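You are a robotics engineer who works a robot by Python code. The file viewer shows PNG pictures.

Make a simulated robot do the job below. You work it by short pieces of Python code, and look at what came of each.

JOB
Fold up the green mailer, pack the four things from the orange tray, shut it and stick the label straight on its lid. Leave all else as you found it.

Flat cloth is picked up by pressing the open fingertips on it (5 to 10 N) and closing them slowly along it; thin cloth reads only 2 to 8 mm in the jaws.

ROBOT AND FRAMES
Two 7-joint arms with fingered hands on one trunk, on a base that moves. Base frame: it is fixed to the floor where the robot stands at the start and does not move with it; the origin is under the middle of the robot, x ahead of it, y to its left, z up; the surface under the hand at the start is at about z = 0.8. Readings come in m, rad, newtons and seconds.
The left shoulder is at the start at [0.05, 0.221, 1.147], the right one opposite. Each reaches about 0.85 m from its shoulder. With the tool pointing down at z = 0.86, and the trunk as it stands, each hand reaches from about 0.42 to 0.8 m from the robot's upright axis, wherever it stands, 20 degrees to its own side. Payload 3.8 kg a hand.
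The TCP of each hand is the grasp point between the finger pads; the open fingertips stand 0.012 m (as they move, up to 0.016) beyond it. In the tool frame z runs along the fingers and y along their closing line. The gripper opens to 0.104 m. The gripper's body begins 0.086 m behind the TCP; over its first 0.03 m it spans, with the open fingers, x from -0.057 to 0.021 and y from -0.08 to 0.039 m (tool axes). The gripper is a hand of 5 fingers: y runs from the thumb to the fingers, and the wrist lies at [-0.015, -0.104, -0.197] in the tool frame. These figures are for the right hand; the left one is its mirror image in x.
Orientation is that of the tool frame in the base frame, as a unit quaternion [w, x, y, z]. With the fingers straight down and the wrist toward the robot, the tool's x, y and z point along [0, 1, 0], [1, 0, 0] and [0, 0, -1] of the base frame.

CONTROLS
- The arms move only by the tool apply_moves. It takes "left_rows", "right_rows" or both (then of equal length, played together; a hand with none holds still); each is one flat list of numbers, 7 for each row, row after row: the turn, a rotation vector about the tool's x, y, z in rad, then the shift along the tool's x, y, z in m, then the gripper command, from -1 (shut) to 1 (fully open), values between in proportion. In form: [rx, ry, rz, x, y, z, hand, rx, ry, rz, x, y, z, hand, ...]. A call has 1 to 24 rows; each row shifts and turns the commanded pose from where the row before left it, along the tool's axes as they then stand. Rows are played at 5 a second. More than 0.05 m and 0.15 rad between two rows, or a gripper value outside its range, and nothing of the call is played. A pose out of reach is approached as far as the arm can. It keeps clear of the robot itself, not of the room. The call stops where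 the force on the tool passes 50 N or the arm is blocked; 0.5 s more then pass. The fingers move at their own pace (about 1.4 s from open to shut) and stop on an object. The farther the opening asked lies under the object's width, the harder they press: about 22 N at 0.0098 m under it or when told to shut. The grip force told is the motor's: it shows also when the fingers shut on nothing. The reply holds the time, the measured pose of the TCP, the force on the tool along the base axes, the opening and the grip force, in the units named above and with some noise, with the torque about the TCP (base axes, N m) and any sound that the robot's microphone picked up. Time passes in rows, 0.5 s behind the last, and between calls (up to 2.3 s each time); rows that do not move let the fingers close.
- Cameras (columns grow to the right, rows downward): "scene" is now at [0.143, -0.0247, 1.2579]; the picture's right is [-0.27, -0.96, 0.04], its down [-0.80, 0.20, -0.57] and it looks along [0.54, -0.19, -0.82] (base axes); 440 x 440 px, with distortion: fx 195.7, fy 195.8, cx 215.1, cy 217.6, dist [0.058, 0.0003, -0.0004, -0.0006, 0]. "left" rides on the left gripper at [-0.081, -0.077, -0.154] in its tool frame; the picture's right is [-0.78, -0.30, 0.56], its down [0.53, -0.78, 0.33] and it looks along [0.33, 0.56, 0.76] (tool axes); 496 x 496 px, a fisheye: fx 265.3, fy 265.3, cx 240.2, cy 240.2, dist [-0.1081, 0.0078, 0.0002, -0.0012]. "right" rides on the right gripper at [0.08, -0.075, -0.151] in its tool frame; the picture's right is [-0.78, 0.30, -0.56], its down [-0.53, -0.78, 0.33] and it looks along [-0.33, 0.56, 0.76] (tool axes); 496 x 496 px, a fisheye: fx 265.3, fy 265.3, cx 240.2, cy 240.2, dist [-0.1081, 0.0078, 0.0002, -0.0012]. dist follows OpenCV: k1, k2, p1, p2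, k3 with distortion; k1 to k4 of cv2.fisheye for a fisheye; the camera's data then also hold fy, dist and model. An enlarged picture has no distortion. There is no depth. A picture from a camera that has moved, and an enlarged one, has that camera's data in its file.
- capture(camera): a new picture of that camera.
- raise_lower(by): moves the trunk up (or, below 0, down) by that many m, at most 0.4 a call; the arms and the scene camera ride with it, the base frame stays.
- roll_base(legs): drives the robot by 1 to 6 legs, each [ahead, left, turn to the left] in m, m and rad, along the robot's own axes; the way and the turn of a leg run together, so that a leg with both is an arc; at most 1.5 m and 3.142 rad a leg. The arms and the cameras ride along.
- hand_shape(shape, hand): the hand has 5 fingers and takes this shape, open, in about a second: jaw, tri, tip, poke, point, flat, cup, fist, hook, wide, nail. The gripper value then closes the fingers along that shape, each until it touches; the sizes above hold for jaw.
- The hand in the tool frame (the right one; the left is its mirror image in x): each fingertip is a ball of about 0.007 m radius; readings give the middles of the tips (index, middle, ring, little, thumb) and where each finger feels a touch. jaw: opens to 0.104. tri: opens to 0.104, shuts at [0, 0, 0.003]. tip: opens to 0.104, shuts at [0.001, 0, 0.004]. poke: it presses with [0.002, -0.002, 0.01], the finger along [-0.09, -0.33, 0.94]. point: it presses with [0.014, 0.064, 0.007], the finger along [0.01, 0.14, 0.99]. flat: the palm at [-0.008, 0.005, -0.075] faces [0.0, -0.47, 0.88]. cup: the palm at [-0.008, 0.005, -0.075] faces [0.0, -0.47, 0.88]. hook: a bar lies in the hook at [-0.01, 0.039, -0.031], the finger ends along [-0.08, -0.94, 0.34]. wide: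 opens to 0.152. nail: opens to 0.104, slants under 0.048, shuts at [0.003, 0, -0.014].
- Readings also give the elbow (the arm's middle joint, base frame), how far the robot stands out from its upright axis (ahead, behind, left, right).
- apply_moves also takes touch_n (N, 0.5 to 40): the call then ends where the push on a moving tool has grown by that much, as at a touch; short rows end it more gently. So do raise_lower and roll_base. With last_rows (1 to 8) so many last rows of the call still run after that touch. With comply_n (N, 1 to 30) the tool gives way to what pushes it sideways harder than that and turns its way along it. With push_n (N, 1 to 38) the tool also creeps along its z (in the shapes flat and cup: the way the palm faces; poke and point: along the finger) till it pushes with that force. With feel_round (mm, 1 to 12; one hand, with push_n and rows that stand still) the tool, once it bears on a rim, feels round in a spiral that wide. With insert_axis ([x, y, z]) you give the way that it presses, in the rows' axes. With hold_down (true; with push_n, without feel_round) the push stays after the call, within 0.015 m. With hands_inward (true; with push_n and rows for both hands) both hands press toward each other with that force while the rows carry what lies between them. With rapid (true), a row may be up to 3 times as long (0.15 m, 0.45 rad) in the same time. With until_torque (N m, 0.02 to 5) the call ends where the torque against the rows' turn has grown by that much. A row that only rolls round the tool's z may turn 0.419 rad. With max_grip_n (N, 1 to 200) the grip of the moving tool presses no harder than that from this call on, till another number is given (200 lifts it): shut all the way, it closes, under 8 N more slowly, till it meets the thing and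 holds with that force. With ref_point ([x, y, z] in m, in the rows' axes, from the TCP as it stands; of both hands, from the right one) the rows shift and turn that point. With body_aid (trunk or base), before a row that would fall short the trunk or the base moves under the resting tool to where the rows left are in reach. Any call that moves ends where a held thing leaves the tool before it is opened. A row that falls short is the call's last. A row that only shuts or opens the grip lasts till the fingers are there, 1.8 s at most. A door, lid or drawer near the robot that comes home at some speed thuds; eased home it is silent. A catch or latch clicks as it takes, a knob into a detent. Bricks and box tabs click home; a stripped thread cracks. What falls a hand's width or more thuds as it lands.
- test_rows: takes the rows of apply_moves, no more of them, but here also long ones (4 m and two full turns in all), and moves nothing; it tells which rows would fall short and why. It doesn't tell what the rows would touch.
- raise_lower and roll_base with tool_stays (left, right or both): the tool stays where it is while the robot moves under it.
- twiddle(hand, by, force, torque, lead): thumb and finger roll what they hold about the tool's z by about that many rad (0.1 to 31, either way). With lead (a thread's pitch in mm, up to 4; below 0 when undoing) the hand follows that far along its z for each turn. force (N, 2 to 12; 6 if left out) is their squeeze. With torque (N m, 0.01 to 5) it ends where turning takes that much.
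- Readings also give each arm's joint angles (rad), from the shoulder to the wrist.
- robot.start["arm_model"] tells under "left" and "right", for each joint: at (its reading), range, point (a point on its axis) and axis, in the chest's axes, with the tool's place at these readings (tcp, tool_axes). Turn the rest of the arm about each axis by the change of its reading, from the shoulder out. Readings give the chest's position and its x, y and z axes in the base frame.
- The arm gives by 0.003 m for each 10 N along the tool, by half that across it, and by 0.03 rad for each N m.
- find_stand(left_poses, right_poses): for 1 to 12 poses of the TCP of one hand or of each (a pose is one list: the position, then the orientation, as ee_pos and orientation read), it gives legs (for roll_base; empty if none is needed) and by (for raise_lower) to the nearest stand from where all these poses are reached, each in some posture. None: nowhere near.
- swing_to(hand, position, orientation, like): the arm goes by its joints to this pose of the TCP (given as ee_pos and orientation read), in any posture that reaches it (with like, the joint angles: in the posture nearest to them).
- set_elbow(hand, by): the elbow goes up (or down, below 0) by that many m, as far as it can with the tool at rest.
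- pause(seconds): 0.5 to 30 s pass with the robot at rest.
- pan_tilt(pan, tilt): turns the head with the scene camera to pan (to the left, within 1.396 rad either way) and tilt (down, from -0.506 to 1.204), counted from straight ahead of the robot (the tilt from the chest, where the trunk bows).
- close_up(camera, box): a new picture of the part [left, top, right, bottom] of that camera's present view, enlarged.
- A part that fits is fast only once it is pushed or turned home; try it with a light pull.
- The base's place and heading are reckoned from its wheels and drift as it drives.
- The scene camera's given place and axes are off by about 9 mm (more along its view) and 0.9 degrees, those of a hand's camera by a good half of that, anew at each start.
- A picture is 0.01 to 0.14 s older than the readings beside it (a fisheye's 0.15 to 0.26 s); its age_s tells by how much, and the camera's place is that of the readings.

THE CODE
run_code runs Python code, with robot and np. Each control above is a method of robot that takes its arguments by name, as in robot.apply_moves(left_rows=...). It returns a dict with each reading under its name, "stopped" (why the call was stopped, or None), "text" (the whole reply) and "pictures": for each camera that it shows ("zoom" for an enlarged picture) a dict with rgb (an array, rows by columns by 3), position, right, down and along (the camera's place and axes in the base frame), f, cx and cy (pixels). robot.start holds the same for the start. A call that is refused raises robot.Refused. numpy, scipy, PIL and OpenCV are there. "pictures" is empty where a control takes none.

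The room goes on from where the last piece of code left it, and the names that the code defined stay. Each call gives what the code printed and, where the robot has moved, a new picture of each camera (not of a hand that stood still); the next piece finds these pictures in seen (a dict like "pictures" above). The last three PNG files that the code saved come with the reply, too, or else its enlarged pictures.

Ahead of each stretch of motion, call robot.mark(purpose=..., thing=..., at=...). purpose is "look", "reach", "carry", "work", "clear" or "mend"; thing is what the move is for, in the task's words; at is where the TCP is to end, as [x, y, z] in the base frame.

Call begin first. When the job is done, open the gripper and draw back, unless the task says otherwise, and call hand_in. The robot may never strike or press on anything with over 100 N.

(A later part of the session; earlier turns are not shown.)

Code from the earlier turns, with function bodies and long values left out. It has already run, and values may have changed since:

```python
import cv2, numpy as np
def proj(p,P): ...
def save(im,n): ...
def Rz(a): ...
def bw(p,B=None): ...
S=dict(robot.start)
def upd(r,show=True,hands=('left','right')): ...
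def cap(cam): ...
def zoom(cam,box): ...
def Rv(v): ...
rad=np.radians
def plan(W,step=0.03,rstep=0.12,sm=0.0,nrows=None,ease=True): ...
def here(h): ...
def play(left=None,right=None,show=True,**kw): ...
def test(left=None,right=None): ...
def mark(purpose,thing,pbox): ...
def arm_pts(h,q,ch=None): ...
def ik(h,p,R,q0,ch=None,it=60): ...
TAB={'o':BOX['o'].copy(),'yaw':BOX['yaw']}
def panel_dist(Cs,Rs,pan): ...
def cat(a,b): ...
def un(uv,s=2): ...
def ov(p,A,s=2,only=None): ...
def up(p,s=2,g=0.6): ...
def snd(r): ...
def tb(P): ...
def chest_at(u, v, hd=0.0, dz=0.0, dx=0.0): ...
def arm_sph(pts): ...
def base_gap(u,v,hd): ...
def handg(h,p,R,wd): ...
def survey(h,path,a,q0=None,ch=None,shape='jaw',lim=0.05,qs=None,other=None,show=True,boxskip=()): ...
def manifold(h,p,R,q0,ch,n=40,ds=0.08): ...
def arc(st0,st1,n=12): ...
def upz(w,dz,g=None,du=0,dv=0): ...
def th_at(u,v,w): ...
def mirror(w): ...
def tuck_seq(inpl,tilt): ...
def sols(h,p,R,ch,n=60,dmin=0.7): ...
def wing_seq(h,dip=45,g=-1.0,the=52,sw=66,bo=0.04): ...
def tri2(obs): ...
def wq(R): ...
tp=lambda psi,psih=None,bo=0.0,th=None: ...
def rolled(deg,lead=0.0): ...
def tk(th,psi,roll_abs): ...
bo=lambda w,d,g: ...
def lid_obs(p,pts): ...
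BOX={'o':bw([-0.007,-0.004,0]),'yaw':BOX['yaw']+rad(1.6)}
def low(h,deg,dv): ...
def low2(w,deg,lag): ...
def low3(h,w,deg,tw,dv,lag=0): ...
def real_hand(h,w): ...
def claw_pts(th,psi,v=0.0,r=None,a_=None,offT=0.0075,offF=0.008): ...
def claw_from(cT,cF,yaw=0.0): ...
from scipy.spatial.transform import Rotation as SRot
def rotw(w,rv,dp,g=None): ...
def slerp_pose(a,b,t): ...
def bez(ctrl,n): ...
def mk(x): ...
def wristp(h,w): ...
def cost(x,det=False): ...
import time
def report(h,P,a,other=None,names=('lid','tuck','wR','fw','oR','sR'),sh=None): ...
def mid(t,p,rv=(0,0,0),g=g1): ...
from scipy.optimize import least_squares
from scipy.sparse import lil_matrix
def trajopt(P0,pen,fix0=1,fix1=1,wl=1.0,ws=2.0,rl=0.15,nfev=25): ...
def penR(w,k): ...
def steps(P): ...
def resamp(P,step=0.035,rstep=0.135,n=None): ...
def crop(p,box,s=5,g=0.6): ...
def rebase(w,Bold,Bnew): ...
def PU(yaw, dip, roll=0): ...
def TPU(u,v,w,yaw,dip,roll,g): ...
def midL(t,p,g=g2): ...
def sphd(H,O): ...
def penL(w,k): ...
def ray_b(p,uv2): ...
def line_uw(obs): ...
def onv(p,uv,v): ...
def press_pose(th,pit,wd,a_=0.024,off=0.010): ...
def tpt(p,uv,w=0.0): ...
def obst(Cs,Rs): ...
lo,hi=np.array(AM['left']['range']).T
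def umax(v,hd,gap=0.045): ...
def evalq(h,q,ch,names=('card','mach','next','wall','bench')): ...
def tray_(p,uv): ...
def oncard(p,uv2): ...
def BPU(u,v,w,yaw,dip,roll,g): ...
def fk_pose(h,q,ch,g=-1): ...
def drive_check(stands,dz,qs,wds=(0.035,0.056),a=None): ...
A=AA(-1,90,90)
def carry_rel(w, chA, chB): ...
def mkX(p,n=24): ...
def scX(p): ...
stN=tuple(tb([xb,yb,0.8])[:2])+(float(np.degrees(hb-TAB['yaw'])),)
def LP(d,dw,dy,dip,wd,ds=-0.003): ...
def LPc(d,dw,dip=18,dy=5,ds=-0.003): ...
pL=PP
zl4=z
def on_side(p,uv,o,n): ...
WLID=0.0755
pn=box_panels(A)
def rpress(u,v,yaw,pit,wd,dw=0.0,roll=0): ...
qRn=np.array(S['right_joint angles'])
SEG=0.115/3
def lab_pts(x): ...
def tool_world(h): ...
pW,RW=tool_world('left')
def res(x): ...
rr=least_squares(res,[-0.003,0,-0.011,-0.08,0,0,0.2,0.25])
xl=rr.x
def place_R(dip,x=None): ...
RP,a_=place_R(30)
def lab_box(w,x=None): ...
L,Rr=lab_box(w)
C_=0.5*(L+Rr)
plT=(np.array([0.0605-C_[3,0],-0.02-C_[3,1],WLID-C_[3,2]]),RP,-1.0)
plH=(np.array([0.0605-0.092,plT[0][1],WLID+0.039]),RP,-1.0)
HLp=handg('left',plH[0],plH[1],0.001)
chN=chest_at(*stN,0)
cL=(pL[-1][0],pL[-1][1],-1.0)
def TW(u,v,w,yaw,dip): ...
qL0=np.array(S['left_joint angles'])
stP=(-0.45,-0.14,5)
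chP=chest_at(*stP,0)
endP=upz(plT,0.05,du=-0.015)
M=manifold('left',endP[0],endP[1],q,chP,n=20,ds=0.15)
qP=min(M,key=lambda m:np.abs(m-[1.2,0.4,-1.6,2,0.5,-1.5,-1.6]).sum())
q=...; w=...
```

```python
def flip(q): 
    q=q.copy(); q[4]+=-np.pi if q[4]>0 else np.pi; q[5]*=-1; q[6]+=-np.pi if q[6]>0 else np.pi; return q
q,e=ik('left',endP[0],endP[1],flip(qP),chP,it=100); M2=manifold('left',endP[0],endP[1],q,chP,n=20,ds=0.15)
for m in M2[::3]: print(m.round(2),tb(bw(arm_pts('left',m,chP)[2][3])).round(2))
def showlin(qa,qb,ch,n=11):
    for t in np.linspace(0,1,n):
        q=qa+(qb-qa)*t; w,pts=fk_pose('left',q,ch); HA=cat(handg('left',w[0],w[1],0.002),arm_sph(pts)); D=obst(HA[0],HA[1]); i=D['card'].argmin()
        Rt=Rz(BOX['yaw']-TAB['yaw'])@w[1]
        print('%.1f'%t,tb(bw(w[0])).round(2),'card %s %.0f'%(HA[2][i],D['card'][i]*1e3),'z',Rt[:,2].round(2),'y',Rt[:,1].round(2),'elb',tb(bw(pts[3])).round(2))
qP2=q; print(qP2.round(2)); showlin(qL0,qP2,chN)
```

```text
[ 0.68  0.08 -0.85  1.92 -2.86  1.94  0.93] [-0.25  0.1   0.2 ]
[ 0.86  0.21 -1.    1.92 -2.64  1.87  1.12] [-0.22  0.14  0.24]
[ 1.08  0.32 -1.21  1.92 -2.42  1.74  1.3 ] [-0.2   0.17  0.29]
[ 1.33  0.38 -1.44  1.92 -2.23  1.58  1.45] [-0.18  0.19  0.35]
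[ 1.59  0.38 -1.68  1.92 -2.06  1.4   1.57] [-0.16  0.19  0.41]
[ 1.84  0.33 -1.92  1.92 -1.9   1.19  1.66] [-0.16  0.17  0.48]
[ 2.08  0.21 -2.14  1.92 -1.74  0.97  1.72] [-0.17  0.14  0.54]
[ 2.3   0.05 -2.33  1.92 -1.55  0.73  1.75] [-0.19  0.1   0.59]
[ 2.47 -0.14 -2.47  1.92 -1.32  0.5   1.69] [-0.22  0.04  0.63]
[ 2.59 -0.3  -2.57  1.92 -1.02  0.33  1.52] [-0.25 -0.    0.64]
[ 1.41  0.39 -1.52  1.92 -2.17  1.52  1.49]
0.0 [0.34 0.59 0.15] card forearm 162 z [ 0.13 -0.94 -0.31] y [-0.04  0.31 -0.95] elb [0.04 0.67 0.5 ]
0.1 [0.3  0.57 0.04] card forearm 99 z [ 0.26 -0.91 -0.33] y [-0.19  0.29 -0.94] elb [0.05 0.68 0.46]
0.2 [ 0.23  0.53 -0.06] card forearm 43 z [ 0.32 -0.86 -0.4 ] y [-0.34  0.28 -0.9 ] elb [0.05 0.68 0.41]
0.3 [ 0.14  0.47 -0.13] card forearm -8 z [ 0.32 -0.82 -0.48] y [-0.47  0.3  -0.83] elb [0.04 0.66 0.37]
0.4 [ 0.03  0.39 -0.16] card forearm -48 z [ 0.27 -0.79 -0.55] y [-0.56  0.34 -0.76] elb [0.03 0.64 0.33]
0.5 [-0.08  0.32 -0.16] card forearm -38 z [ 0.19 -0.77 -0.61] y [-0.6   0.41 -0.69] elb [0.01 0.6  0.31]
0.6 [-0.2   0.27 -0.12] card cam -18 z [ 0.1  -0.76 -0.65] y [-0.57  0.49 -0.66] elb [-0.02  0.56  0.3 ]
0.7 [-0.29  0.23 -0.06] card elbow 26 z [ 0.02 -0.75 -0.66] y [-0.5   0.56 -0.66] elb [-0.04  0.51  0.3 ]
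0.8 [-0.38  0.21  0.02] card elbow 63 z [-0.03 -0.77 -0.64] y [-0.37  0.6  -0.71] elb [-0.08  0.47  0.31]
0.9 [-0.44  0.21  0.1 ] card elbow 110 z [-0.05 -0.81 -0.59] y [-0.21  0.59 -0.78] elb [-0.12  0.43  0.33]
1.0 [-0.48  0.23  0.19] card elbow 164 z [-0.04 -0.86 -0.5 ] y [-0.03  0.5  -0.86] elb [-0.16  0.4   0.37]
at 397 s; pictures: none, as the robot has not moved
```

```python
HL0=handg('left',np.zeros(3),np.eye(3),0.001); sel=np.arange(0,len(HL0[0]),3)
L0,R0_=lab_pts(xl); LABS=np.vstack([L0,R0_,0.5*(L0+R0_)])
HC=np.vstack([HL0[0][sel],LABS]); HR_=np.r_[HL0[1][sel]+0.003,np.full(len(LABS),0.012)]
def kin(h,q,ch):
    P,Aa,pts,axs=arm_pts(h,q,ch); J=np.vstack([np.cross(axs,P-pts).T,0.2*axs.T]); return P,Aa,pts,np.linalg.svd(J)[2][-1]
def jopt(Q0,ch,goal,want,nfev=30,wend=None,wtilt=1.0):
    N=len(Q0)-1; Rbt=Rz(BOX['yaw']-TAB['yaw']); cache={}
    def pk(q,k):
        key=(k,q.tobytes())
        if key in cache: return cache[key]
        P,Aa,pts,nv=kin('left',q,ch); As=arm_sph(pts); C=np.vstack([HC@Aa.T+P,As[0]]); Rr=np.r_[HR_,As[1]]; D=obst(C,Rr)
        ramp=min(1,0.25*k)
        o=[25*max(0,want[n]*(ramp if n!='card' else 1)-D[n].min()) for n in want]
        mg=np.minimum(q-lo,hi-q); o+=list(4*np.maximum(0,0.25-mg))
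        o+=[wtilt*max(0,Aa[2,2]+0.1)*2,wtilt*max(0,-0.85-Aa[2,2])*2,wtilt*max(0,abs(Aa[2,0])-0.35)*2]
        cache[key]=(np.array(o),P,Aa,pts,nv); return cache[key]
    def f(x):
        Q=np.vstack([Q0[0],x.reshape(N,7)]); K=[pk(Q[k],k) for k in range(N+1)]; D=np.diff(Q,axis=0); o=[]
        for k in range(1,N+1):
            n1,n0=K[k][4],K[k-1][4]; nv=n1+n0*np.sign(n1@n0); nv/=np.linalg.norm(nv)
            acc=(D[k-1]-D[k-2]) if k>1 else np.zeros(7); pa=(K[k][1]-2*K[k-1][1]+K[k-2][1]) if k>1 else np.zeros(3)
            o.append(np.r_[K[k][0],0.7*D[k-1],1.5*acc,6*nv*(nv@D[k-1]),3*(K[k][1]-K[k-1][1]),8*pa,0.7*SRot.from_matrix(K[k][2]@K[k-1][2].T).as_rotvec()])
        P,Aa,pts=K[N][1:4]
        o.append(np.r_[60*(P-goal[0]),12*SRot.from_matrix(Aa@goal[1].T).as_rotvec(),4*max(0,pts[3][2]-0.45)])
        if len(cache)>20000: cache.clear()
        return np.concatenate(o)
    m=len(want)+7+3+7*3+9; J=lil_matrix((N*m+7,7*N),dtype=int)
    for k in range(1,N+1): J[(k-1)*m:k*m,max(0,7*(k-3)):7*k]=1
    J[N*m:,7*(N-1):]=1
    r_=least_squares(f,Q0[1:].ravel(),jac_sparsity=J,max_nfev=nfev,x_scale=0.1)
    return np.vstack([Q0[0],r_.x.reshape(N,7)]),r_.cost
goal=carry_rel(endP,chP,chN)
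tt=np.linspace(0,1,17); Q0=qL0+(qP2-qL0)*tt[:,None]; Q0[:,1]+=0.7*np.sin(np.pi*tt); Q0[:,3]+=0.4*np.sin(np.pi*tt)
want={'card':0.07,'block':0.05,'bench':0.1,'mach':0.05,'wall':0.04}
t0=time.time(); QJ,c=jopt(Q0,chN,goal,want,nfev=40); print(c,time.time()-t0)
def showQ(QJ,ch,step=2):
    for q in QJ[::step]:
        w,pts=fk_pose('left',q,ch); Rt=Rz(BOX['yaw']-TAB['yaw'])@w[1]
        print(q.round(2),tb(bw(w[0])).round(2),'z',Rt[:,2].round(2),'x_w %.2f'%Rt[2,0],'elb',tb(bw(pts[3])).round(2))
showQ(QJ,chN)
PJ=[fk_pose('left',q,chN)[0] for q in QJ]; Q,best,e,mg=survey('left',resamp(PJ,0.045,0.14),A,shape='wide',lim=0.09)
```

```text
1.2312871935722636 5.998542547225952
[-0.09  1.92 -1.68  1.07 -2.11 -1.09  1.03] [0.34 0.59 0.15] z [ 0.13 -0.94 -0.31] x_w -0.00 elb [0.04 0.67 0.5 ]
[ 0.01  1.99 -1.45  1.26 -2.04 -0.7   0.82] [0.35 0.49 0.16] z [ 0.22 -0.96 -0.19] x_w -0.21 elb [0.03 0.67 0.52]
[ 0.18  1.97 -1.27  1.38 -1.88 -0.32  0.58] [0.34 0.4  0.17] z [ 0.33 -0.94 -0.09] x_w -0.29 elb [0.03 0.68 0.52]
[ 0.48  1.8  -1.22  1.38 -1.7   0.    0.36] [0.31 0.32 0.16] z [ 0.42 -0.91 -0.06] x_w -0.16 elb [0.04 0.69 0.47]
[ 0.74  1.58 -1.13  1.28 -1.55  0.33  0.26] [0.26 0.22 0.16] z [ 0.44 -0.89 -0.12] x_w 0.07 elb [0.05 0.66 0.42]
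[ 0.97  1.38 -1.01  1.23 -1.54  0.75  0.32] [0.17 0.14 0.2 ] z [ 0.36 -0.89 -0.27] x_w 0.31 elb [0.04 0.61 0.39]
[ 1.19  1.18 -1.03  1.38 -1.68  1.19  0.58] [0.   0.1  0.22] z [ 0.18 -0.85 -0.5 ] x_w 0.31 elb [0.02 0.55 0.39]
[ 1.3   0.86 -1.19  1.7  -1.91  1.49  0.99] [-0.23  0.13  0.21] z [ 0.1  -0.78 -0.62] x_w 0.12 elb [-0.04  0.48  0.37]
[ 1.3   0.38 -1.41  1.92 -2.24  1.6   1.43] [-0.48  0.23  0.19] z [-0.05 -0.86 -0.5 ] x_w 0.05 elb [-0.16  0.41  0.34]
  n 27 ikerr 0.2 margins [1.06 0.57 0.88 0.6  0.48 0.29 1.68] qend [ 1.11  0.33 -1.24  1.92 -2.39  1.72  1.32] elbow [-0.173  0.425  0.296]
    block:middle 31@1 card:elbow 39@17 wall:cam 49@0 card:wrist 65@13 mach:forearm 73@0 mach:wrist 79@0
at 397 s; pictures: none, as the robot has not moved
```

```python
midP=(endP[0]+[0.03,0.21,0.03],Rz(rad(8))@endP[1],-1.0); goal=carry_rel(midP,chP,chN); print(tb(bw(goal[0])),tb(bw(midP[0])))
from scipy.interpolate import interp1d
Q0=interp1d(np.linspace(0,1,17),QJ,axis=0)(np.linspace(0,0.88,23))
want={'card':0.115,'block':0.06,'bench':0.1,'mach':0.05,'wall':0.04}
QJ2,c=jopt(Q0,chN,goal,want,nfev=60); print(c); showQ(QJ2,chN,3)
PJ=[cL]+[fk_pose('left',q,chN)[0] for q in QJ2[1:-1]]+[goal]
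PC=plan(PJ,step=0.045,rstep=0.14,sm=0.0,nrows=22); print(steps(PC).max(0))
Q,best,e,mg=survey('left',PC,A,shape='wide',lim=0.12)
def ikw(h,P,q,ch,W,bias=None,sub=4):
    out=[q]
    for k in range(1,len(P)):
        for s in range(1,sub+1):
            w=slerp_pose(P[k-1],P[k],s/sub)
            for it in range(3):
                Pp,Aa,pts,axs=arm_pts(h,q,ch); J=np.vstack([np.cross(axs,Pp-pts).T,0.2*axs.T])
                er=np.r_[w[0]-Pp,0.2*SRot.from_matrix(w[1]@Aa.T).as_rotvec()]; Jw=J*W
                q=np.clip(q+W*(Jw.T@np.linalg.solve(Jw@Jw.T+1e-6*np.eye(6),er)),lo,hi)
        out.append(q)
    return np.array(out)
for W_ in (np.ones(7),np.array([1,1,1,1,2,2,2.]),np.array([2,2,2,2,1,1,1.]),np.array([.5,.7,1,1,1.5,1.5,1.5])):
    Qw=ikw('left',PC,qL0,chN,W_); print(W_); survey('left',PC,A,shape='wide',qs=Qw,lim=0.1)
print(test(left=PC)['text'][:200])
```

```text
[-0.278  0.172  0.218] [0.067 0.086 0.218]
0.8752987428501143
[-0.09  1.92 -1.68  1.07 -2.11 -1.09  1.03] [0.34 0.59 0.15] z [ 0.13 -0.94 -0.31] x_w -0.00 elb [0.04 0.67 0.5 ]
[-0.    2.1  -1.43  1.38 -2.01 -0.5   0.81] [0.36 0.51 0.18] z [ 0.34 -0.9  -0.28] x_w -0.31 elb [0.02 0.67 0.55]
[ 0.39  2.1  -1.41  1.53 -1.75 -0.09  0.46] [0.35 0.46 0.19] z [ 0.49 -0.85 -0.18] x_w -0.33 elb [0.02 0.72 0.55]
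[ 1.    1.94 -1.61  1.49 -1.42  0.1   0.17] [0.33 0.38 0.18] z [ 0.56 -0.83 -0.05] x_w -0.01 elb [0.03 0.74 0.48]
[ 1.26  1.72 -1.52  1.33 -1.16  0.43  0.03] [0.28 0.25 0.22] z [ 0.48 -0.87 -0.09] x_w 0.28 elb [0.05 0.69 0.44]
[ 1.47  1.46 -1.37  1.25 -1.35  0.83  0.2 ] [0.17 0.13 0.3 ] z [ 0.29 -0.94 -0.18] x_w 0.38 elb [0.04 0.62 0.43]
[ 1.62  1.23 -1.41  1.46 -1.59  1.16  0.62] [-0.01  0.09  0.3 ] z [ 0.17 -0.89 -0.42] x_w 0.31 elb [0.02 0.56 0.43]
[ 1.62  1.01 -1.54  1.85 -1.86  1.32  1.07] [-0.21  0.14  0.24] z [ 0.12 -0.85 -0.51] x_w 0.09 elb [-0.01  0.5   0.43]
[0.053 0.164]
  n 22 ikerr 68.1 margins [0.41 0.   0.89 0.53 0.   0.91 0.26] qend [-0.74  2.57  0.59  1.98 -1.56  0.74  1.35] elbow [-0.098  0.478  0.588]
    block:middle 37@1 wall:cam 48@0 mach:forearm 73@0 mach:wrist 79@0 card:palm 109@12 bench:middle 109@0
[1. 1. 1. 1. 1. 1. 1.]
  n 22 ikerr 0.0 margins [0.52 0.   0.88 0.48 0.   0.92 0.  ] qend [-0.51  2.57  0.08  2.03 -2.79 -0.11  3.  ] elbow [-0.087  0.521  0.621]
    block:middle 37@1 wall:cam 48@0 mach:forearm 73@0 mach:wrist 79@0
[1. 1. 1. 1. 2. 2. 2.]
  n 22 ikerr 0.0 margins [0.62 0.   0.88 0.47 0.   0.92 0.  ] qend [-0.51  2.57  0.08  2.04 -2.86 -0.09  3.  ] elbow [-0.087  0.521  0.621]
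    block:middle 37@1 wall:cam 48@0 mach:forearm 73@0 mach:wrist 79@0
[2. 2. 2. 2. 1. 1. 1.]
  n 22 ikerr 0.0 margins [0.44 0.   0.88 0.48 0.   0.92 0.  ] qend [-0.51  2.57  0.07  2.03 -2.72 -0.13  3.  ] elbow [-0.087  0.52   0.621]
    block:middle 37@1 wall:cam 48@0 mach:forearm 73@0 mach:wrist 79@0
[0.5 0.7 1.  1.  1.5 1.5 1.5]
  n 22 ikerr 0.0 margins [0.63 0.   0.88 0.47 0.   0.92 0.  ] qend [-0.51  2.57  0.08  2.04 -2.86 -0.09  3.  ] elbow [-0.087  0.521  0.622]
    block:middle 37@1 wall:cam 48@0 mach:forearm 73@0 mach:wrist 79@0
TEST 22 rows: left hand would fall short: row 15, 16, 17, 18, 19, 20, 21, 22 (row 15: joint 2, 5 at its end (1 is at the shoulder); short by 0.01 m and 0.017 rad; another posture of the arm reaches the last pose; with body_aid the robot looks for a place from which the rows are in reach)
left fingertips at the last pose, as now bent (base frame): [[0.25, 0.099, 1.015], [0.234, 0.106, 1.013], [0.22, 0.111, 1.02], [0.209, 0.126, 1.026], [0.244, 0.097, 1.023]]
left hand would fall short: row 15, 16, 17, 18, 19, 20, 21, 22 (row 15: joint 2, 5 at its end (1 is at the shoulder); short by 0.01 m and 0.017 rad; another posture of the arm reaches the last pose; w
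at 397 s; pictures: scene
```

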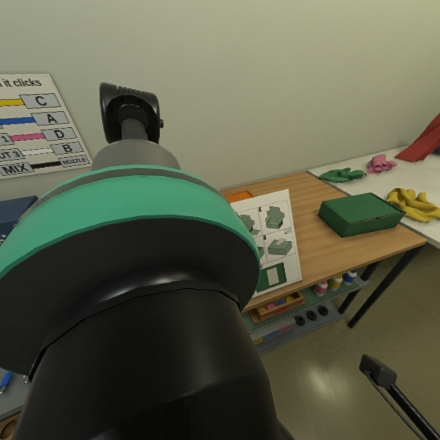

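```python
def linres(qb,det=False):
    o=[]; Ps=[]
    for k,t in enumerate(np.linspace(0,1,13)):
        q=qL0+(qb-qL0)*t; P,Aa,pts,axs=arm_pts('left',q,chN); As=arm_sph(pts); C=np.vstack([HC@Aa.T+P,As[0]]); D=obst(C,np.r_[HR_,As[1]]); Ps.append(P)
        if k==0: b0=D['block'].min(); w0_=D['wall'].min(); continue
        o+=[25*max(0,0.10-D['card'].min()),25*max(0,min(0.06,b0+0.012*k)-D['block'].min()),25*max(0,w0_-0.004-D['wall'].min()),25*max(0,0.09-D['bench'].min()),25*max(0,0.05-D['mach'].min())]
        o+=[2*max(0,Aa[2,2]+0.0),2*max(0,-0.87-Aa[2,2]),2*max(0,abs(Aa[2,0])-0.45)]
    Ps=np.array(Ps); d=Ps[-1]-Ps[0]; d/=np.linalg.norm(d); dev=np.linalg.norm(np.cross(Ps-Ps[0],d),axis=1)
    o+=list(25*np.maximum(0,dev-0.15)); o+=list(4*np.maximum(0,0.25-np.minimum(qb-lo,hi-qb)))
    o+=[4*max(0,0.6-qb[5])]
    o+=list(np.array([2,2,2])*(P-goal[0]))+list(0.6*SRot.from_matrix(Aa@goal[1].T).as_rotvec())+[2*max(0,pts[3][2]-0.5)]
    if det: return dev.max(),Ps[:,2].min()
    return np.array(o)
sols_=[]
for q_ in ([1.62,1.23,-1.41,1.46,-1.59,1.16,0.62],[1.26,1.9,-1.52,1.6,-1.5,0.8,0.5],[1.9,1.7,-1.9,1.9,-1.8,0.8,1.0],[1.2,2.0,-1.2,1.8,-2.2,0.8,1.2]):
    r_=least_squares(linres,q_,max_nfev=60); sols_.append((r_.cost,r_.x)); print(round(r_.cost,3),r_.x.round(2),linres(r_.x,True))
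qB=min(sols_,key=lambda t:t[0])[1]; showlin(qL0,qB,chN)
```

```text
0.272 [-0.42  2.23  0.2   1.6  -1.46  0.6   0.53] (np.float64(0.15306915114597985), np.float64(0.15176762337072291))
0.364 [ 0.42  2.32 -0.37  1.99 -1.26  0.75  0.23] (np.float64(0.15288427335854368), np.float64(0.15176762337072291))
0.367 [ 0.53  2.26 -0.44  1.98 -1.24  0.79  0.13] (np.float64(0.15272648009947443), np.float64(0.15176762337072291))
0.364 [ 0.48  2.32 -0.42  2.01 -1.24  0.75  0.2 ] (np.float64(0.1527518324405973), np.float64(0.15176762337072291))
0.0 [0.34 0.59 0.15] card forearm 162 z [ 0.13 -0.94 -0.31] y [-0.04  0.31 -0.95] elb [0.04 0.67 0.5 ]
0.1 [0.35 0.52 0.16] card forearm 160 z [ 0.19 -0.96 -0.22] y [ 0.06  0.23 -0.97] elb [0.04 0.66 0.51]
0.2 [0.36 0.46 0.18] card forearm 159 z [ 0.24 -0.96 -0.13] y [ 0.13  0.16 -0.98] elb [0.03 0.65 0.52]
0.3 [0.36 0.39 0.2 ] card forearm 157 z [ 0.29 -0.96 -0.06] y [ 0.17  0.11 -0.98] elb [0.03 0.64 0.52]
0.4 [0.34 0.33 0.22] card forearm 154 z [ 0.32 -0.95 -0.01] y [ 0.2   0.08 -0.98] elb [0.02 0.63 0.53]
0.5 [0.32 0.27 0.25] card forearm 148 z [ 0.34 -0.94  0.01] y [ 0.2   0.06 -0.98] elb [0.02 0.62 0.54]
0.6 [0.28 0.22 0.27] card forearm 126 z [ 0.35 -0.94  0.01] y [ 0.18  0.06 -0.98] elb [0.01 0.61 0.55]
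0.7 [0.23 0.17 0.29] card palm 108 z [ 0.34 -0.94 -0.01] y [ 0.15  0.07 -0.99] elb [0.01 0.6  0.56]
0.8 [0.17 0.13 0.31] card palm 99 z [ 0.3  -0.95 -0.06] y [ 0.13  0.1  -0.99] elb [-0.    0.59  0.56]
0.9 [0.1  0.1  0.33] card palm 114 z [ 0.24 -0.96 -0.12] y [ 0.1   0.15 -0.98] elb [-0.01  0.58  0.57]
1.0 [0.02 0.09 0.35] card palm 137 z [ 0.15 -0.97 -0.19] y [ 0.1   0.21 -0.97] elb [-0.02  0.57  0.58]
at 397 s; pictures: none, as the robot has not moved
```

```python
def linres2(qb,qpri,det=False,cw=0.085,gl=None):
    o=[]; Ps=[]
    for k,t in enumerate(np.linspace(0,1,13)):
        q=qL0+(qb-qL0)*t; P,Aa,pts,axs=arm_pts('left',q,chN); As=arm_sph(pts); C=np.vstack([HC@Aa.T+P,As[0]]); D=obst(C,np.r_[HR_,As[1]]); Ps.append(P)
        if k==0: b0=D['block'].min(); w0_=D['wall'].min(); continue
        o+=[25*max(0,cw-D['card'].min()),25*max(0,min(0.05,b0+0.008*k)-D['block'].min()),25*max(0,w0_-0.01-D['wall'].min()),25*max(0,0.09-D['bench'].min()),25*max(0,0.05-D['mach'].min())]
        o+=[2*max(0,Aa[2,2]-0.1),2*max(0,-0.87-Aa[2,2]),2*max(0,abs(Aa[2,0])-0.5)]
    Ps=np.array(Ps); d=Ps[-1]-Ps[0]; d/=np.linalg.norm(d); dev=np.linalg.norm(np.cross(Ps-Ps[0],d),axis=1)
    o+=list(25*np.maximum(0,dev-0.165)); o+=list(4*np.maximum(0,0.25-np.minimum(qb-lo,hi-qb)))
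    o+=[4*max(0,0.6-qb[5])]
    o+=list(1.2*(P-goal[0]))+list(0.3*SRot.from_matrix(Aa@goal[1].T).as_rotvec())+list(np.array([1.0,0,0.3,0,0,0,0])*(qb-qpri))+[2*max(0,pts[3][2]-0.5)]
    if det: return round(float(dev.max()),3),round(float(Ps[:,2].min()),3)
    return np.array(o)
for qpri in ([1.0,1.9,-1.0,1.6,-1.5,0.8,0.5],[1.4,1.9,-1.4,1.6,-1.5,0.8,0.5],[1.8,1.9,-1.7,1.6,-1.5,0.8,0.5]):
    r_=least_squares(linres2,qpri,args=(np.array(qpri),),max_nfev=80); qb=r_.x
    w,pts=fk_pose('left',qb,chN); print(round(r_.cost,3),qb.round(2),linres2(qb,qpri,True),'tcp',tb(bw(w[0])).round(2),'elb',tb(bw(pts[3])).round(2))
    wF=fk_pose('left',qb,chP)[0]; print('   after drive',tb(bw(wF[0])).round(2))
    P=plan([wF,endP],step=0.04,rstep=0.12); Q,_,_,_=survey('left',P,A,q0=qb,ch=chP,shape='wide',lim=0.08)
    drive_check(arc(stN,stP,21)[1],0,{'left':qb,'right':qRn},wds=(0.001,0.056))
    sols_.append((r_.cost,qb))
```

```text
0.113 [ 1.01  2.32 -0.77  2.22 -0.89  0.75  0.08] (0.166, 0.152) tcp [-0.02  0.3   0.44] elb [-0.02  0.82  0.55]
   after drive [-0.08  0.33  0.44]
  n 15 ikerr 56.5 margins [0.   0.   1.42 0.01 0.95 0.91 1.28] qend [-1.15  2.57  1.1   2.12 -1.88  0.92  1.57] elbow [-0.203  0.241  0.508]
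    
   r:lid:middle 73@20
   base 0.072 0.074
0.125 [ 1.38  2.29 -0.97  2.27 -0.98  0.88  0.04] (0.165, 0.152) tcp [-0.02  0.33  0.45] elb [-0.01  0.84  0.49]
   after drive [-0.11  0.33  0.45]
  n 15 ikerr 12.7 margins [1.59 0.27 1.46 0.   0.34 0.18 1.79] qend [ 0.97  0.27 -1.1   1.92 -2.52  1.81  1.22] elbow [-0.208  0.156  0.262]
    
   r:lid:middle 73@20
   base 0.072 0.074
0.145 [ 1.79  2.31 -1.28  2.26 -1.21  1.01 -0.19] (0.147, 0.152) tcp [0.01 0.35 0.44] elb [-0.02  0.85  0.41]
   after drive [-0.13  0.37  0.44]
  n 16 ikerr 25.9 margins [1.18 0.26 1.11 0.   0.65 0.43 1.54] qend [ 1.35  0.38 -1.46  1.92 -2.21  1.57  1.46] elbow [-0.174  0.188  0.354]
    
   r:lid:middle 73@20
   base 0.072 0.074
at 397 s; pictures: none, as the robot has not moved
```

```python
import inspect
src=inspect.getsource(jopt).replace("def jopt(","def jopt2(").replace("wtilt*max(0,Aa[2,2]+0.1)*2,","wtilt*max(0,Aa[2,2]-0.3)*2+4*max(0,q[5]+0.75),")
exec(src)
tt=np.linspace(0,1,23); qM=np.array([1.45,0.9,-1.5,1.8,0.9,-1.3,-1.5]); Q0=qL0+(qM-qL0)*tt[:,None]; Q0[:,1]+=0.45*np.sin(np.pi*tt); Q0[:,3]+=0.2*np.sin(np.pi*tt)
want={'card':0.10,'block':0.06,'bench':0.1,'mach':0.05,'wall':0.04}
QJ3,c=jopt2(Q0,chN,goal,want,nfev=80); print(c); showQ(QJ3,chN,2)
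PJ=[cL]+[fk_pose('left',q,chN)[0] for q in QJ3[1:-1]]+[goal]; print(steps(PJ).sum(0),steps(PJ).max(0))
PC=plan(PJ,step=0.045,rstep=0.14,sm=0.0,nrows=24); print(steps(PC).max(0))
for W_ in (np.ones(7),np.array([1,1,1,1,2,2,2.]),np.array([2,2,2,2,1,1,1.])):
    Qw=ikw('left',PC,qL0,chN,W_); print(W_); survey('left',PC,A,shape='wide',qs=Qw,lim=0.1)
print(test(left=PC)['text'][:100])
```

```text
1.9487262994024706
[-0.09  1.92 -1.68  1.07 -2.11 -1.09  1.03] [0.34 0.59 0.15] z [ 0.13 -0.94 -0.31] x_w -0.00 elb [0.04 0.67 0.5 ]
[ 0.01  2.07 -1.66  1.3  -2.08 -0.87  0.74] [0.33 0.57 0.18] z [ 0.12 -0.94 -0.31] x_w -0.23 elb [0.02 0.68 0.54]
[ 0.24  2.12 -1.73  1.44 -1.9  -0.76  0.45] [0.33 0.55 0.2 ] z [ 0.18 -0.97 -0.15] x_w -0.36 elb [0.02 0.71 0.56]
[ 0.5   2.08 -1.82  1.5  -1.6  -0.76  0.17] [0.33 0.53 0.2 ] z [ 0.28 -0.95  0.1 ] x_w -0.38 elb [0.02 0.74 0.53]
[ 0.69  1.99 -1.82  1.49 -1.26 -0.77 -0.15] [0.35 0.48 0.22] z [ 0.37 -0.87  0.33] x_w -0.40 elb [0.03 0.74 0.5 ]
[ 0.84  1.9  -1.66  1.48 -0.85 -0.75 -0.61] [0.37 0.4  0.28] z [ 0.45 -0.74  0.5 ] x_w -0.40 elb [0.04 0.73 0.48]
[ 1.03  1.73 -1.41  1.48 -0.26 -0.75 -1.04] [0.35 0.3  0.34] z [ 0.67 -0.48  0.56] x_w -0.04 elb [0.05 0.69 0.44]
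[ 1.21  1.55 -1.27  1.43  0.27 -0.74 -1.35] [0.31 0.21 0.36] z [ 0.84 -0.43  0.34] x_w 0.32 elb [0.04 0.65 0.42]
[ 1.32  1.45 -1.26  1.53  0.6  -0.8  -1.63] [0.2  0.14 0.34] z [ 0.76 -0.63  0.15] x_w 0.36 elb [0.04 0.62 0.42]
[ 1.41  1.35 -1.28  1.71  0.89 -1.   -1.81] [0.05 0.11 0.32] z [ 0.6  -0.8  -0.09] x_w 0.35 elb [0.03 0.59 0.42]
[ 1.47  1.18 -1.33  1.87  1.08 -1.24 -1.9 ] [-0.11  0.12  0.29] z [ 0.36 -0.88 -0.32] x_w 0.22 elb [0.01 0.54 0.41]
[ 1.46  0.91 -1.44  1.98  1.12 -1.4  -1.95] [-0.28  0.17  0.22] z [ 0.08 -0.86 -0.5 ] x_w 0.05 elb [-0.03  0.48  0.4 ]
[1.101 3.601] [0.095 0.269]
[0.058 0.181]
[1. 1. 1. 1. 1. 1. 1.]
  n 24 ikerr 0.0 margins [1.06 0.45 0.81 0.53 0.75 0.44 0.96] qend [ 1.15  0.85 -1.08  1.98  0.98 -1.56 -2.04] elbow [-0.041  0.485  0.343]
    block:middle 40@0 wall:cam 48@0 card:elbow 49@23 mach:forearm 73@0 mach:wrist 79@0 card:cam 90@17
[1. 1. 1. 1. 2. 2. 2.]
  n 24 ikerr 0.0 margins [1.06 0.46 0.88 0.53 0.75 0.31 0.86] qend [ 0.93  0.74 -0.82  1.98  0.85 -1.7  -2.15] elbow [-0.062  0.491  0.297]
    card:elbow 24@21 block:middle 40@0 wall:cam 48@0 mach:forearm 73@0 mach:wrist 79@0 card:cam 90@17
[2. 2. 2. 2. 1. 1. 1.]
  n 24 ikerr 0.0 margins [1.02 0.42 0.4  0.53 0.75 0.83 1.14] qend [ 1.89  0.88 -1.93  1.98  1.28 -1.17 -1.86] elbow [-0.035  0.477  0.473]
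    block:middle 40@0 wall:cam 48@0 card:forearm 56@7 mach:forearm 73@0 mach:wrist 79@0 card:cam 90@17
TEST 24 rows: every row is in reach
left fingertips at the last pose, as now bent (base frame): [[0.25, 0.099, 1.014], [0.235, 0.106, 1.013], [0.22, 0.111, 1.02], [0.209, 0.125, 1.026], [0.244, 0.097, 1.023]]
every row is in reach
left fingertips at the last pose, as now bent (base frame): [[0.25, 0.099, 1.0
at 397 s; pictures: scene
```

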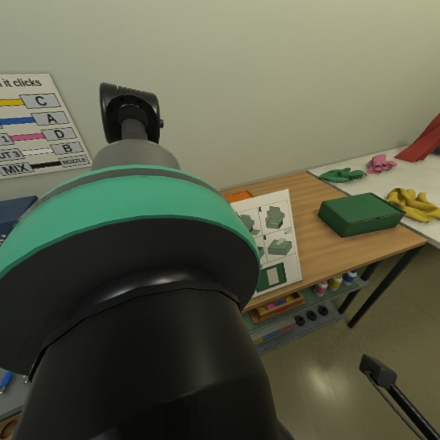

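```python
src=inspect.getsource(jopt).replace("def jopt(","def jopt3(").replace("wtilt*max(0,Aa[2,2]+0.1)*2,","wtilt*max(0,Aa[2,2]+0.0)*2+6*max(0,SING-np.hypot(q[5],q[4]+np.pi/2)),").replace("6*nv*(nv@D[k-1])","12*nv*(nv@D[k-1])")
exec(src); SING=0.8
def try3(Q0,want,n=24):
    QJ3,c=jopt3(Q0,chN,goal,want,nfev=100); print('cost',c); showQ(QJ3,chN,3)
    PJ=[cL]+[fk_pose('left',q,chN)[0] for q in QJ3[1:-1]]+[goal]; print(steps(PJ).sum(0))
    PC=plan(PJ,step=0.045,rstep=0.14,sm=0.0,nrows=n); print(steps(PC).max(0))
    for W_ in (np.ones(7),np.array([1,1,1,1,2,2,2.]),np.array([2,2,2,2,1,1,1.])):
        Qw=ikw('left',PC,qL0,chN,W_); survey('left',PC,A,shape='wide',qs=Qw,lim=0.09)
    return QJ3,PC
for q5 in (-2.5,-0.7):
    qM=np.array([1.45,0.9,-1.5,1.9,-2.1,1.35,1.25]); Q0=qL0+(qM-qL0)*tt[:,None]; Q0[:,1]+=0.45*np.sin(np.pi*tt); Q0[:,3]+=0.1*np.sin(np.pi*tt)
    Q0[:,4]+=(q5+2.1)*np.sin(np.pi*tt); Q0[:,6]-=(q5+2.1)*np.sin(np.pi*tt)
    out=try3(Q0,want); globals()['opt%d'%(q5<-2)]=out
```

```text
cost 0.9521238636210918
[-0.09  1.92 -1.68  1.07 -2.11 -1.09  1.03] [0.34 0.59 0.15] z [ 0.13 -0.94 -0.31] x_w -0.00 elb [0.04 0.67 0.5 ]
[-0.27  2.06 -1.21  1.2  -2.36 -0.67  1.26] [0.35 0.47 0.17] z [ 0.22 -0.89 -0.39] x_w -0.16 elb [0.02 0.63 0.53]
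[-0.1   2.16 -1.1   1.48 -2.35 -0.22  1.07] [0.33 0.41 0.19] z [ 0.3  -0.89 -0.34] x_w -0.38 elb [0.01 0.64 0.57]
[ 0.61  2.01 -1.39  1.56 -2.37 -0.04  0.78] [0.3  0.37 0.19] z [ 0.28 -0.95 -0.13] x_w -0.36 elb [0.03 0.73 0.52]
[ 1.19  1.87 -1.62  1.53 -2.36  0.19  0.91] [0.3  0.31 0.22] z [ 0.48 -0.87  0.07] x_w -0.11 elb [0.04 0.73 0.45]
[ 1.39  1.62 -1.42  1.52 -2.17  0.65  1.13] [0.24 0.19 0.29] z [ 0.69 -0.72  0.01] x_w 0.29 elb [0.05 0.66 0.43]
[ 1.5   1.35 -1.35  1.66 -2.05  1.03  1.16] [0.05 0.11 0.31] z [ 0.53 -0.82 -0.21] x_w 0.31 elb [0.03 0.59 0.42]
[ 1.51  1.05 -1.43  1.91 -2.    1.33  1.18] [-0.19  0.14  0.25] z [ 0.21 -0.87 -0.44] x_w 0.11 elb [-0.    0.51  0.41]
[1.022 2.61 ]
[0.05  0.155]
  n 24 ikerr 0.0 margins [0.87 0.4  0.88 0.53 0.51 0.64 1.75] qend [ 1.53  0.92 -1.52  1.98 -2.    1.37  1.21] elbow [-0.029  0.48   0.41 ]
    block:middle 32@1 wall:cam 48@1 mach:forearm 73@0 mach:wrist 79@0
  n 24 ikerr 0.0 margins [1.06 0.44 0.88 0.53 0.2  0.58 1.61] qend [ 1.41  0.91 -1.38  1.98 -2.04  1.43  1.18] elbow [-0.03   0.481  0.39 ]
    block:middle 32@1 wall:cam 48@1 mach:forearm 73@0 mach:wrist 79@0 card:elbow 85@23
  n 24 ikerr 0.0 margins [0.67 0.35 0.63 0.53 0.6  0.84 1.72] qend [ 1.9   0.88 -1.94  1.98 -1.85  1.17  1.28] elbow [-0.035  0.477  0.474]
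    block:middle 32@1 wall:cam 48@1 mach:forearm 73@0 mach:wrist 79@0
cost 1.1722443300488734
[-0.09  1.92 -1.68  1.07 -2.11 -1.09  1.03] [0.34 0.59 0.15] z [ 0.13 -0.94 -0.31] x_w -0.00 elb [0.04 0.67 0.5 ]
[ 0.23  2.04 -1.74  1.46 -1.47 -0.81  0.25] [0.35 0.55 0.19] z [ 0.37 -0.93  0.04] x_w -0.36 elb [0.03 0.7  0.53]
[ 0.29  2.09 -1.44  1.65 -0.87 -0.45 -0.13] [0.34 0.47 0.2 ] z [ 0.63 -0.78  0.06] x_w -0.21 elb [0.02 0.7  0.55]
[ 0.57  1.94 -1.33  1.5  -0.77 -0.03  0.06] [0.33 0.38 0.18] z [ 0.73 -0.68 -0.07] x_w 0.27 elb [0.04 0.71 0.5 ]
[ 1.03  1.67 -1.46  1.27 -0.8   0.21 -0.16] [0.3  0.25 0.19] z [ 0.57 -0.82 -0.03] x_w 0.36 elb [0.05 0.68 0.43]
[ 1.24  1.46 -1.29  1.17 -1.17  0.72 -0.03] [0.19 0.14 0.24] z [ 0.26 -0.95 -0.18] x_w 0.37 elb [0.04 0.62 0.41]
[ 1.47  1.23 -1.31  1.38 -1.57  1.13  0.47] [0.01 0.1  0.27] z [ 0.13 -0.89 -0.43] x_w 0.29 elb [0.02 0.56 0.42]
[ 1.51  1.01 -1.43  1.83 -1.89  1.35  1.02] [-0.2   0.14  0.23] z [ 0.12 -0.84 -0.53] x_w 0.08 elb [-0.01  0.5   0.41]
[1.022 2.835]
[0.055 0.171]
  n 24 ikerr 0.0 margins [1.06 0.48 0.82 0.53 0.75 0.61 1.81] qend [ 1.47  0.92 -1.45  1.98 -2.02  1.4   1.19] elbow [-0.029  0.481  0.4  ]
    block:middle 40@0 wall:cam 48@0 mach:forearm 64@2 mach:wrist 70@2
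  n 24 ikerr 0.0 margins [0.51 0.   0.87 0.47 0.   0.92 0.  ] qend [-0.51  2.57  0.08  2.04 -2.86 -0.09  3.  ] elbow [-0.087  0.521  0.622]
    block:middle 40@0 wall:cam 48@0 mach:forearm 64@2 mach:wrist 70@2
  n 24 ikerr 0.0 margins [1.06 0.42 0.65 0.53 0.75 0.62 1.81] qend [ 1.48  0.92 -1.47  1.98 -2.01  1.39  1.2 ] elbow [-0.029  0.481  0.403]
    block:middle 40@0 wall:cam 48@0 mach:forearm 64@2 mach:wrist 70@2 card:elbow 75@15
at 397 s; pictures: none, as the robot has not moved
```

```python
QJc,PC=opt1
wr_=here('right'); HRs=cat(handg('right',wr_[0],wr_[1],0.056),arm_sph(arm_pts('right',qRn,None)[2]))
Qw=ikw('left',PC,qL0,chN,np.ones(7)); _,best,_,_=survey('left',PC,A,shape='wide',qs=Qw,lim=0.12,other=HRs)
lab=[obst(np.vstack(lab_box(w)),np.zeros(8)) for w in PC]; print({n:round(float(min(d[n].min() for d in lab)),3) for n in lab[0]})
drive_check(arc(stN,stP,21)[1],0,{'left':Qw[-1],'right':qRn},wds=(0.001,0.056))
t=test(left=PC)['text']
if t.startswith('every') and min(v[0] for k,v in best.items() if k.startswith(('other','card')))>0.05:
    mark('carry','label',PC[-1][0])
    r=play(left=PC,rapid=True); pL=PC; snd(r)
    print(tb(S['left_elbow']),tb(S['left_ee_pos']))
    pl=cap('left'); z=zoom('left',[235,245,335,325]); zl5=z
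    save(np.hstack([up(pl,2,0.7),up(z,2,0.9)]),'o.png')
```

```text
n 24 ikerr 0.0 margins [0.87 0.4  0.88 0.53 0.51 0.64 1.75] qend [ 1.53  0.92 -1.52  1.98 -2.    1.37  1.21] elbow [-0.029  0.48   0.41 ]
    block:middle 32@1 wall:cam 48@1 mach:forearm 73@0 mach:wrist 79@0 card:forearm 98@10 card:wrist 99@13 bench:middle 109@0 other:palm 119@24
{'bench': 0.102, 'white': 0.366, 'card': 0.156, 'yellow': 0.375, 'block': 0.023, 'wall': 0.082, 'mach': 0.248, 'next': 0.24}
   r:lid:middle 73@20 l:card:elbow 103@0 l:lid:middle 119@18
   base 0.072 0.074
TEST 24 rows: every row is in reach
left fingertips at the last pose, as now bent (base frame): [[0.25, 0.099, 1.014], [0.235, 0.106, 1.013], [0.22, 0.111, 1.02], [0.209, 0.126, 1.026], [0.244, 0.097, 1.023]]
t 402.4 stopped: None
  left box [-0.36   0.246  0.218] F [0.746 0.513 0.1  ] w 0.0 gf 11.9 q [1.569, 0.922, -1.573, 1.984, -1.983, 1.342, 1.218]
  right box [-0.558  0.355  0.147] F [-0.523 -0.507  0.6  ] w 0.055 gf 0.1 q [-0.084, 0.047, -0.813, 2.217, -0.89, -1.278, 0.78]
  | left_touch: [[-0.0045, -0.0017, 0.0027], [0.0104, -0.0004, 0.0035], -, -, [-0.0015, -0.0024, 0.0026]]
  | left joints allow a turn about the tool's z of: [2.443, -2.793]
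  err left [-0.063  0.184  0.321] mm 0.2 deg
SOUND []
[-0.028  0.482  0.422] [-0.278  0.172  0.218]
at 402 s; pictures: scene, left, o.png
```

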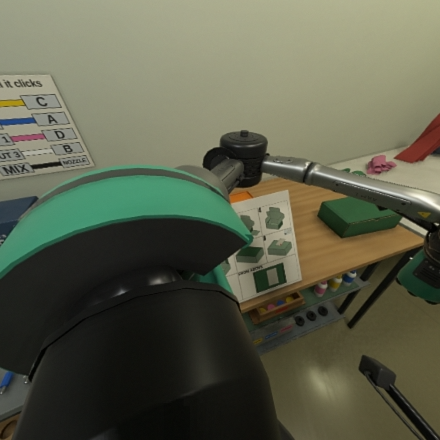

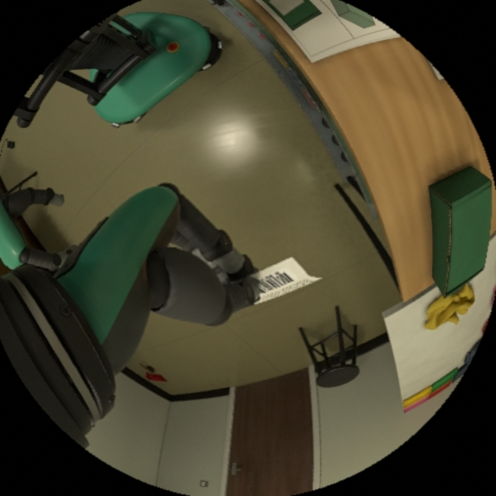

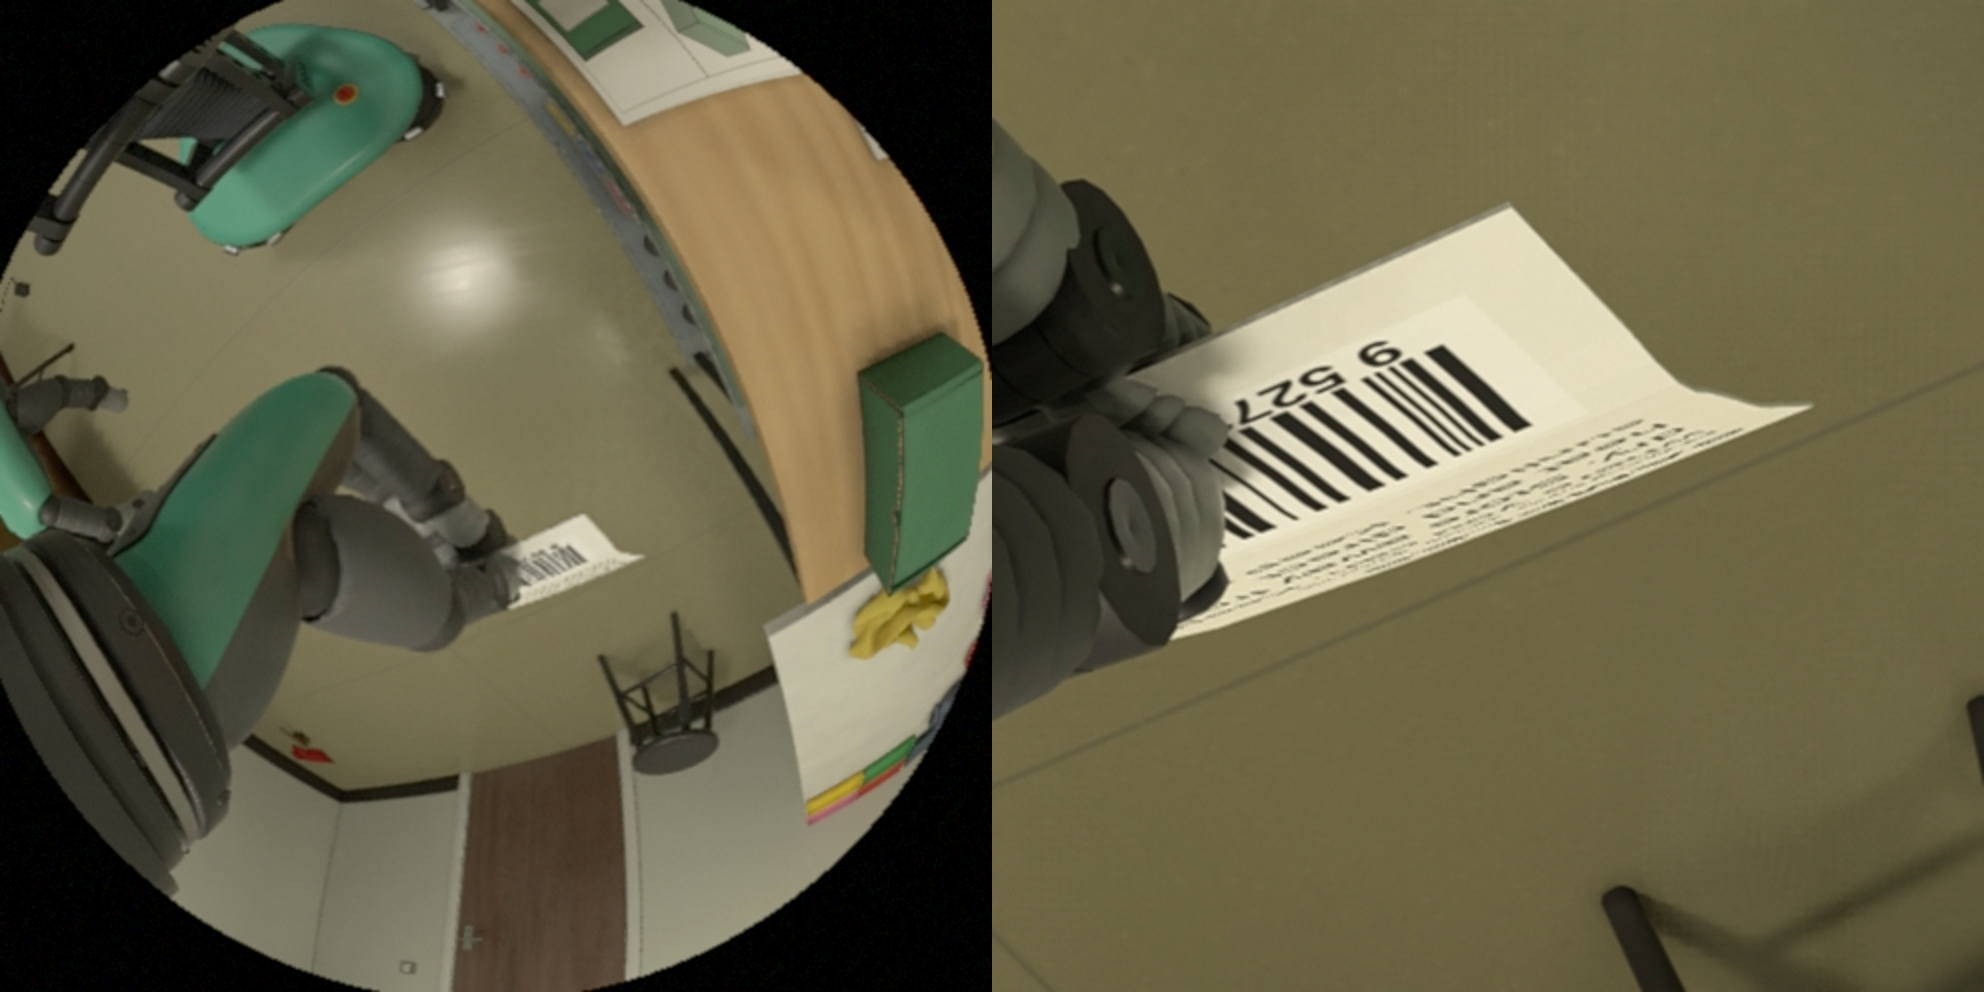

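```python
qs={h:np.array(S[h+'_joint angles']) for h in ('left','right')}
leg,stands=arc(stN,stP,21); print(leg); drive_check(stands,0,qs,wds=(0.001,0.056))
mark('carry','label',midP[0])
r=robot.pan_tilt(pan=0.0,tilt=0.8); upd(r)
r=robot.roll_base(legs=[leg]); upd(r); snd(r)
xb,yb,hb=S['robot x, y, heading']
stN=tuple(tb([xb,yb,0.8])[:2])+(float(np.degrees(hb-TAB['yaw'])),); print(np.round(stN,3),tb(S['left_ee_pos']))
pic=cap('scene'); pl=cap('left'); pr=cap('right')
save(ov(pic,A,2),'o.png'); save(np.hstack([ov(pl,A,2),ov(pr,A,2)]),'o2.png')
```

```text
[0.6474625547572677, -0.689578096625476, 1.6389450597548632]
   r:lid:middle 73@20 l:card:elbow 111@0 l:lid:ring 120@18
   base 0.072 0.074
t 404.3 stopped: None
  left box [-0.36   0.246  0.217] F [ 0.072 -0.982 -0.4  ] w 0.0 gf 12.1 q [1.567, 0.922, -1.573, 1.983, -1.983, 1.34, 1.218]
  right box [-0.558  0.355  0.146] F [-0.019  0.671  0.3  ] w 0.055 gf 0.1 q [-0.084, 0.047, -0.813, 2.215, -0.89, -1.278, 0.78]
  | left_touch: [[-0.0045, -0.0022, 0.0029], [0.0111, -0.0003, 0.0025], -, -, [0.0003, -0.0024, 0.0032]]
t 410.0 stopped: None
  left box [-0.028  0.215  0.217] F [-0.094  0.176  0.   ] w 0.0 gf 12.1 q [1.567, 0.922, -1.573, 1.984, -1.983, 1.34, 1.218]
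  right box [-0.113  0.005  0.146] F [0.205 0.677 0.5  ] w 0.055 gf 0.0 q [-0.084, 0.047, -0.813, 2.215, -0.89, -1.278, 0.78]
  | left_touch: [[-0.0055, -0.0006, 0.0041], [0.0098, -0.0001, 0.0025], -, -, [-0.0012, -0.0011, 0.003]]
  | cut short: leg 1
SOUND []
[-0.453 -0.136  7.524] [0.051 0.115 0.217]
at 410 s; pictures: scene, right, left, o.png, o2.png
```

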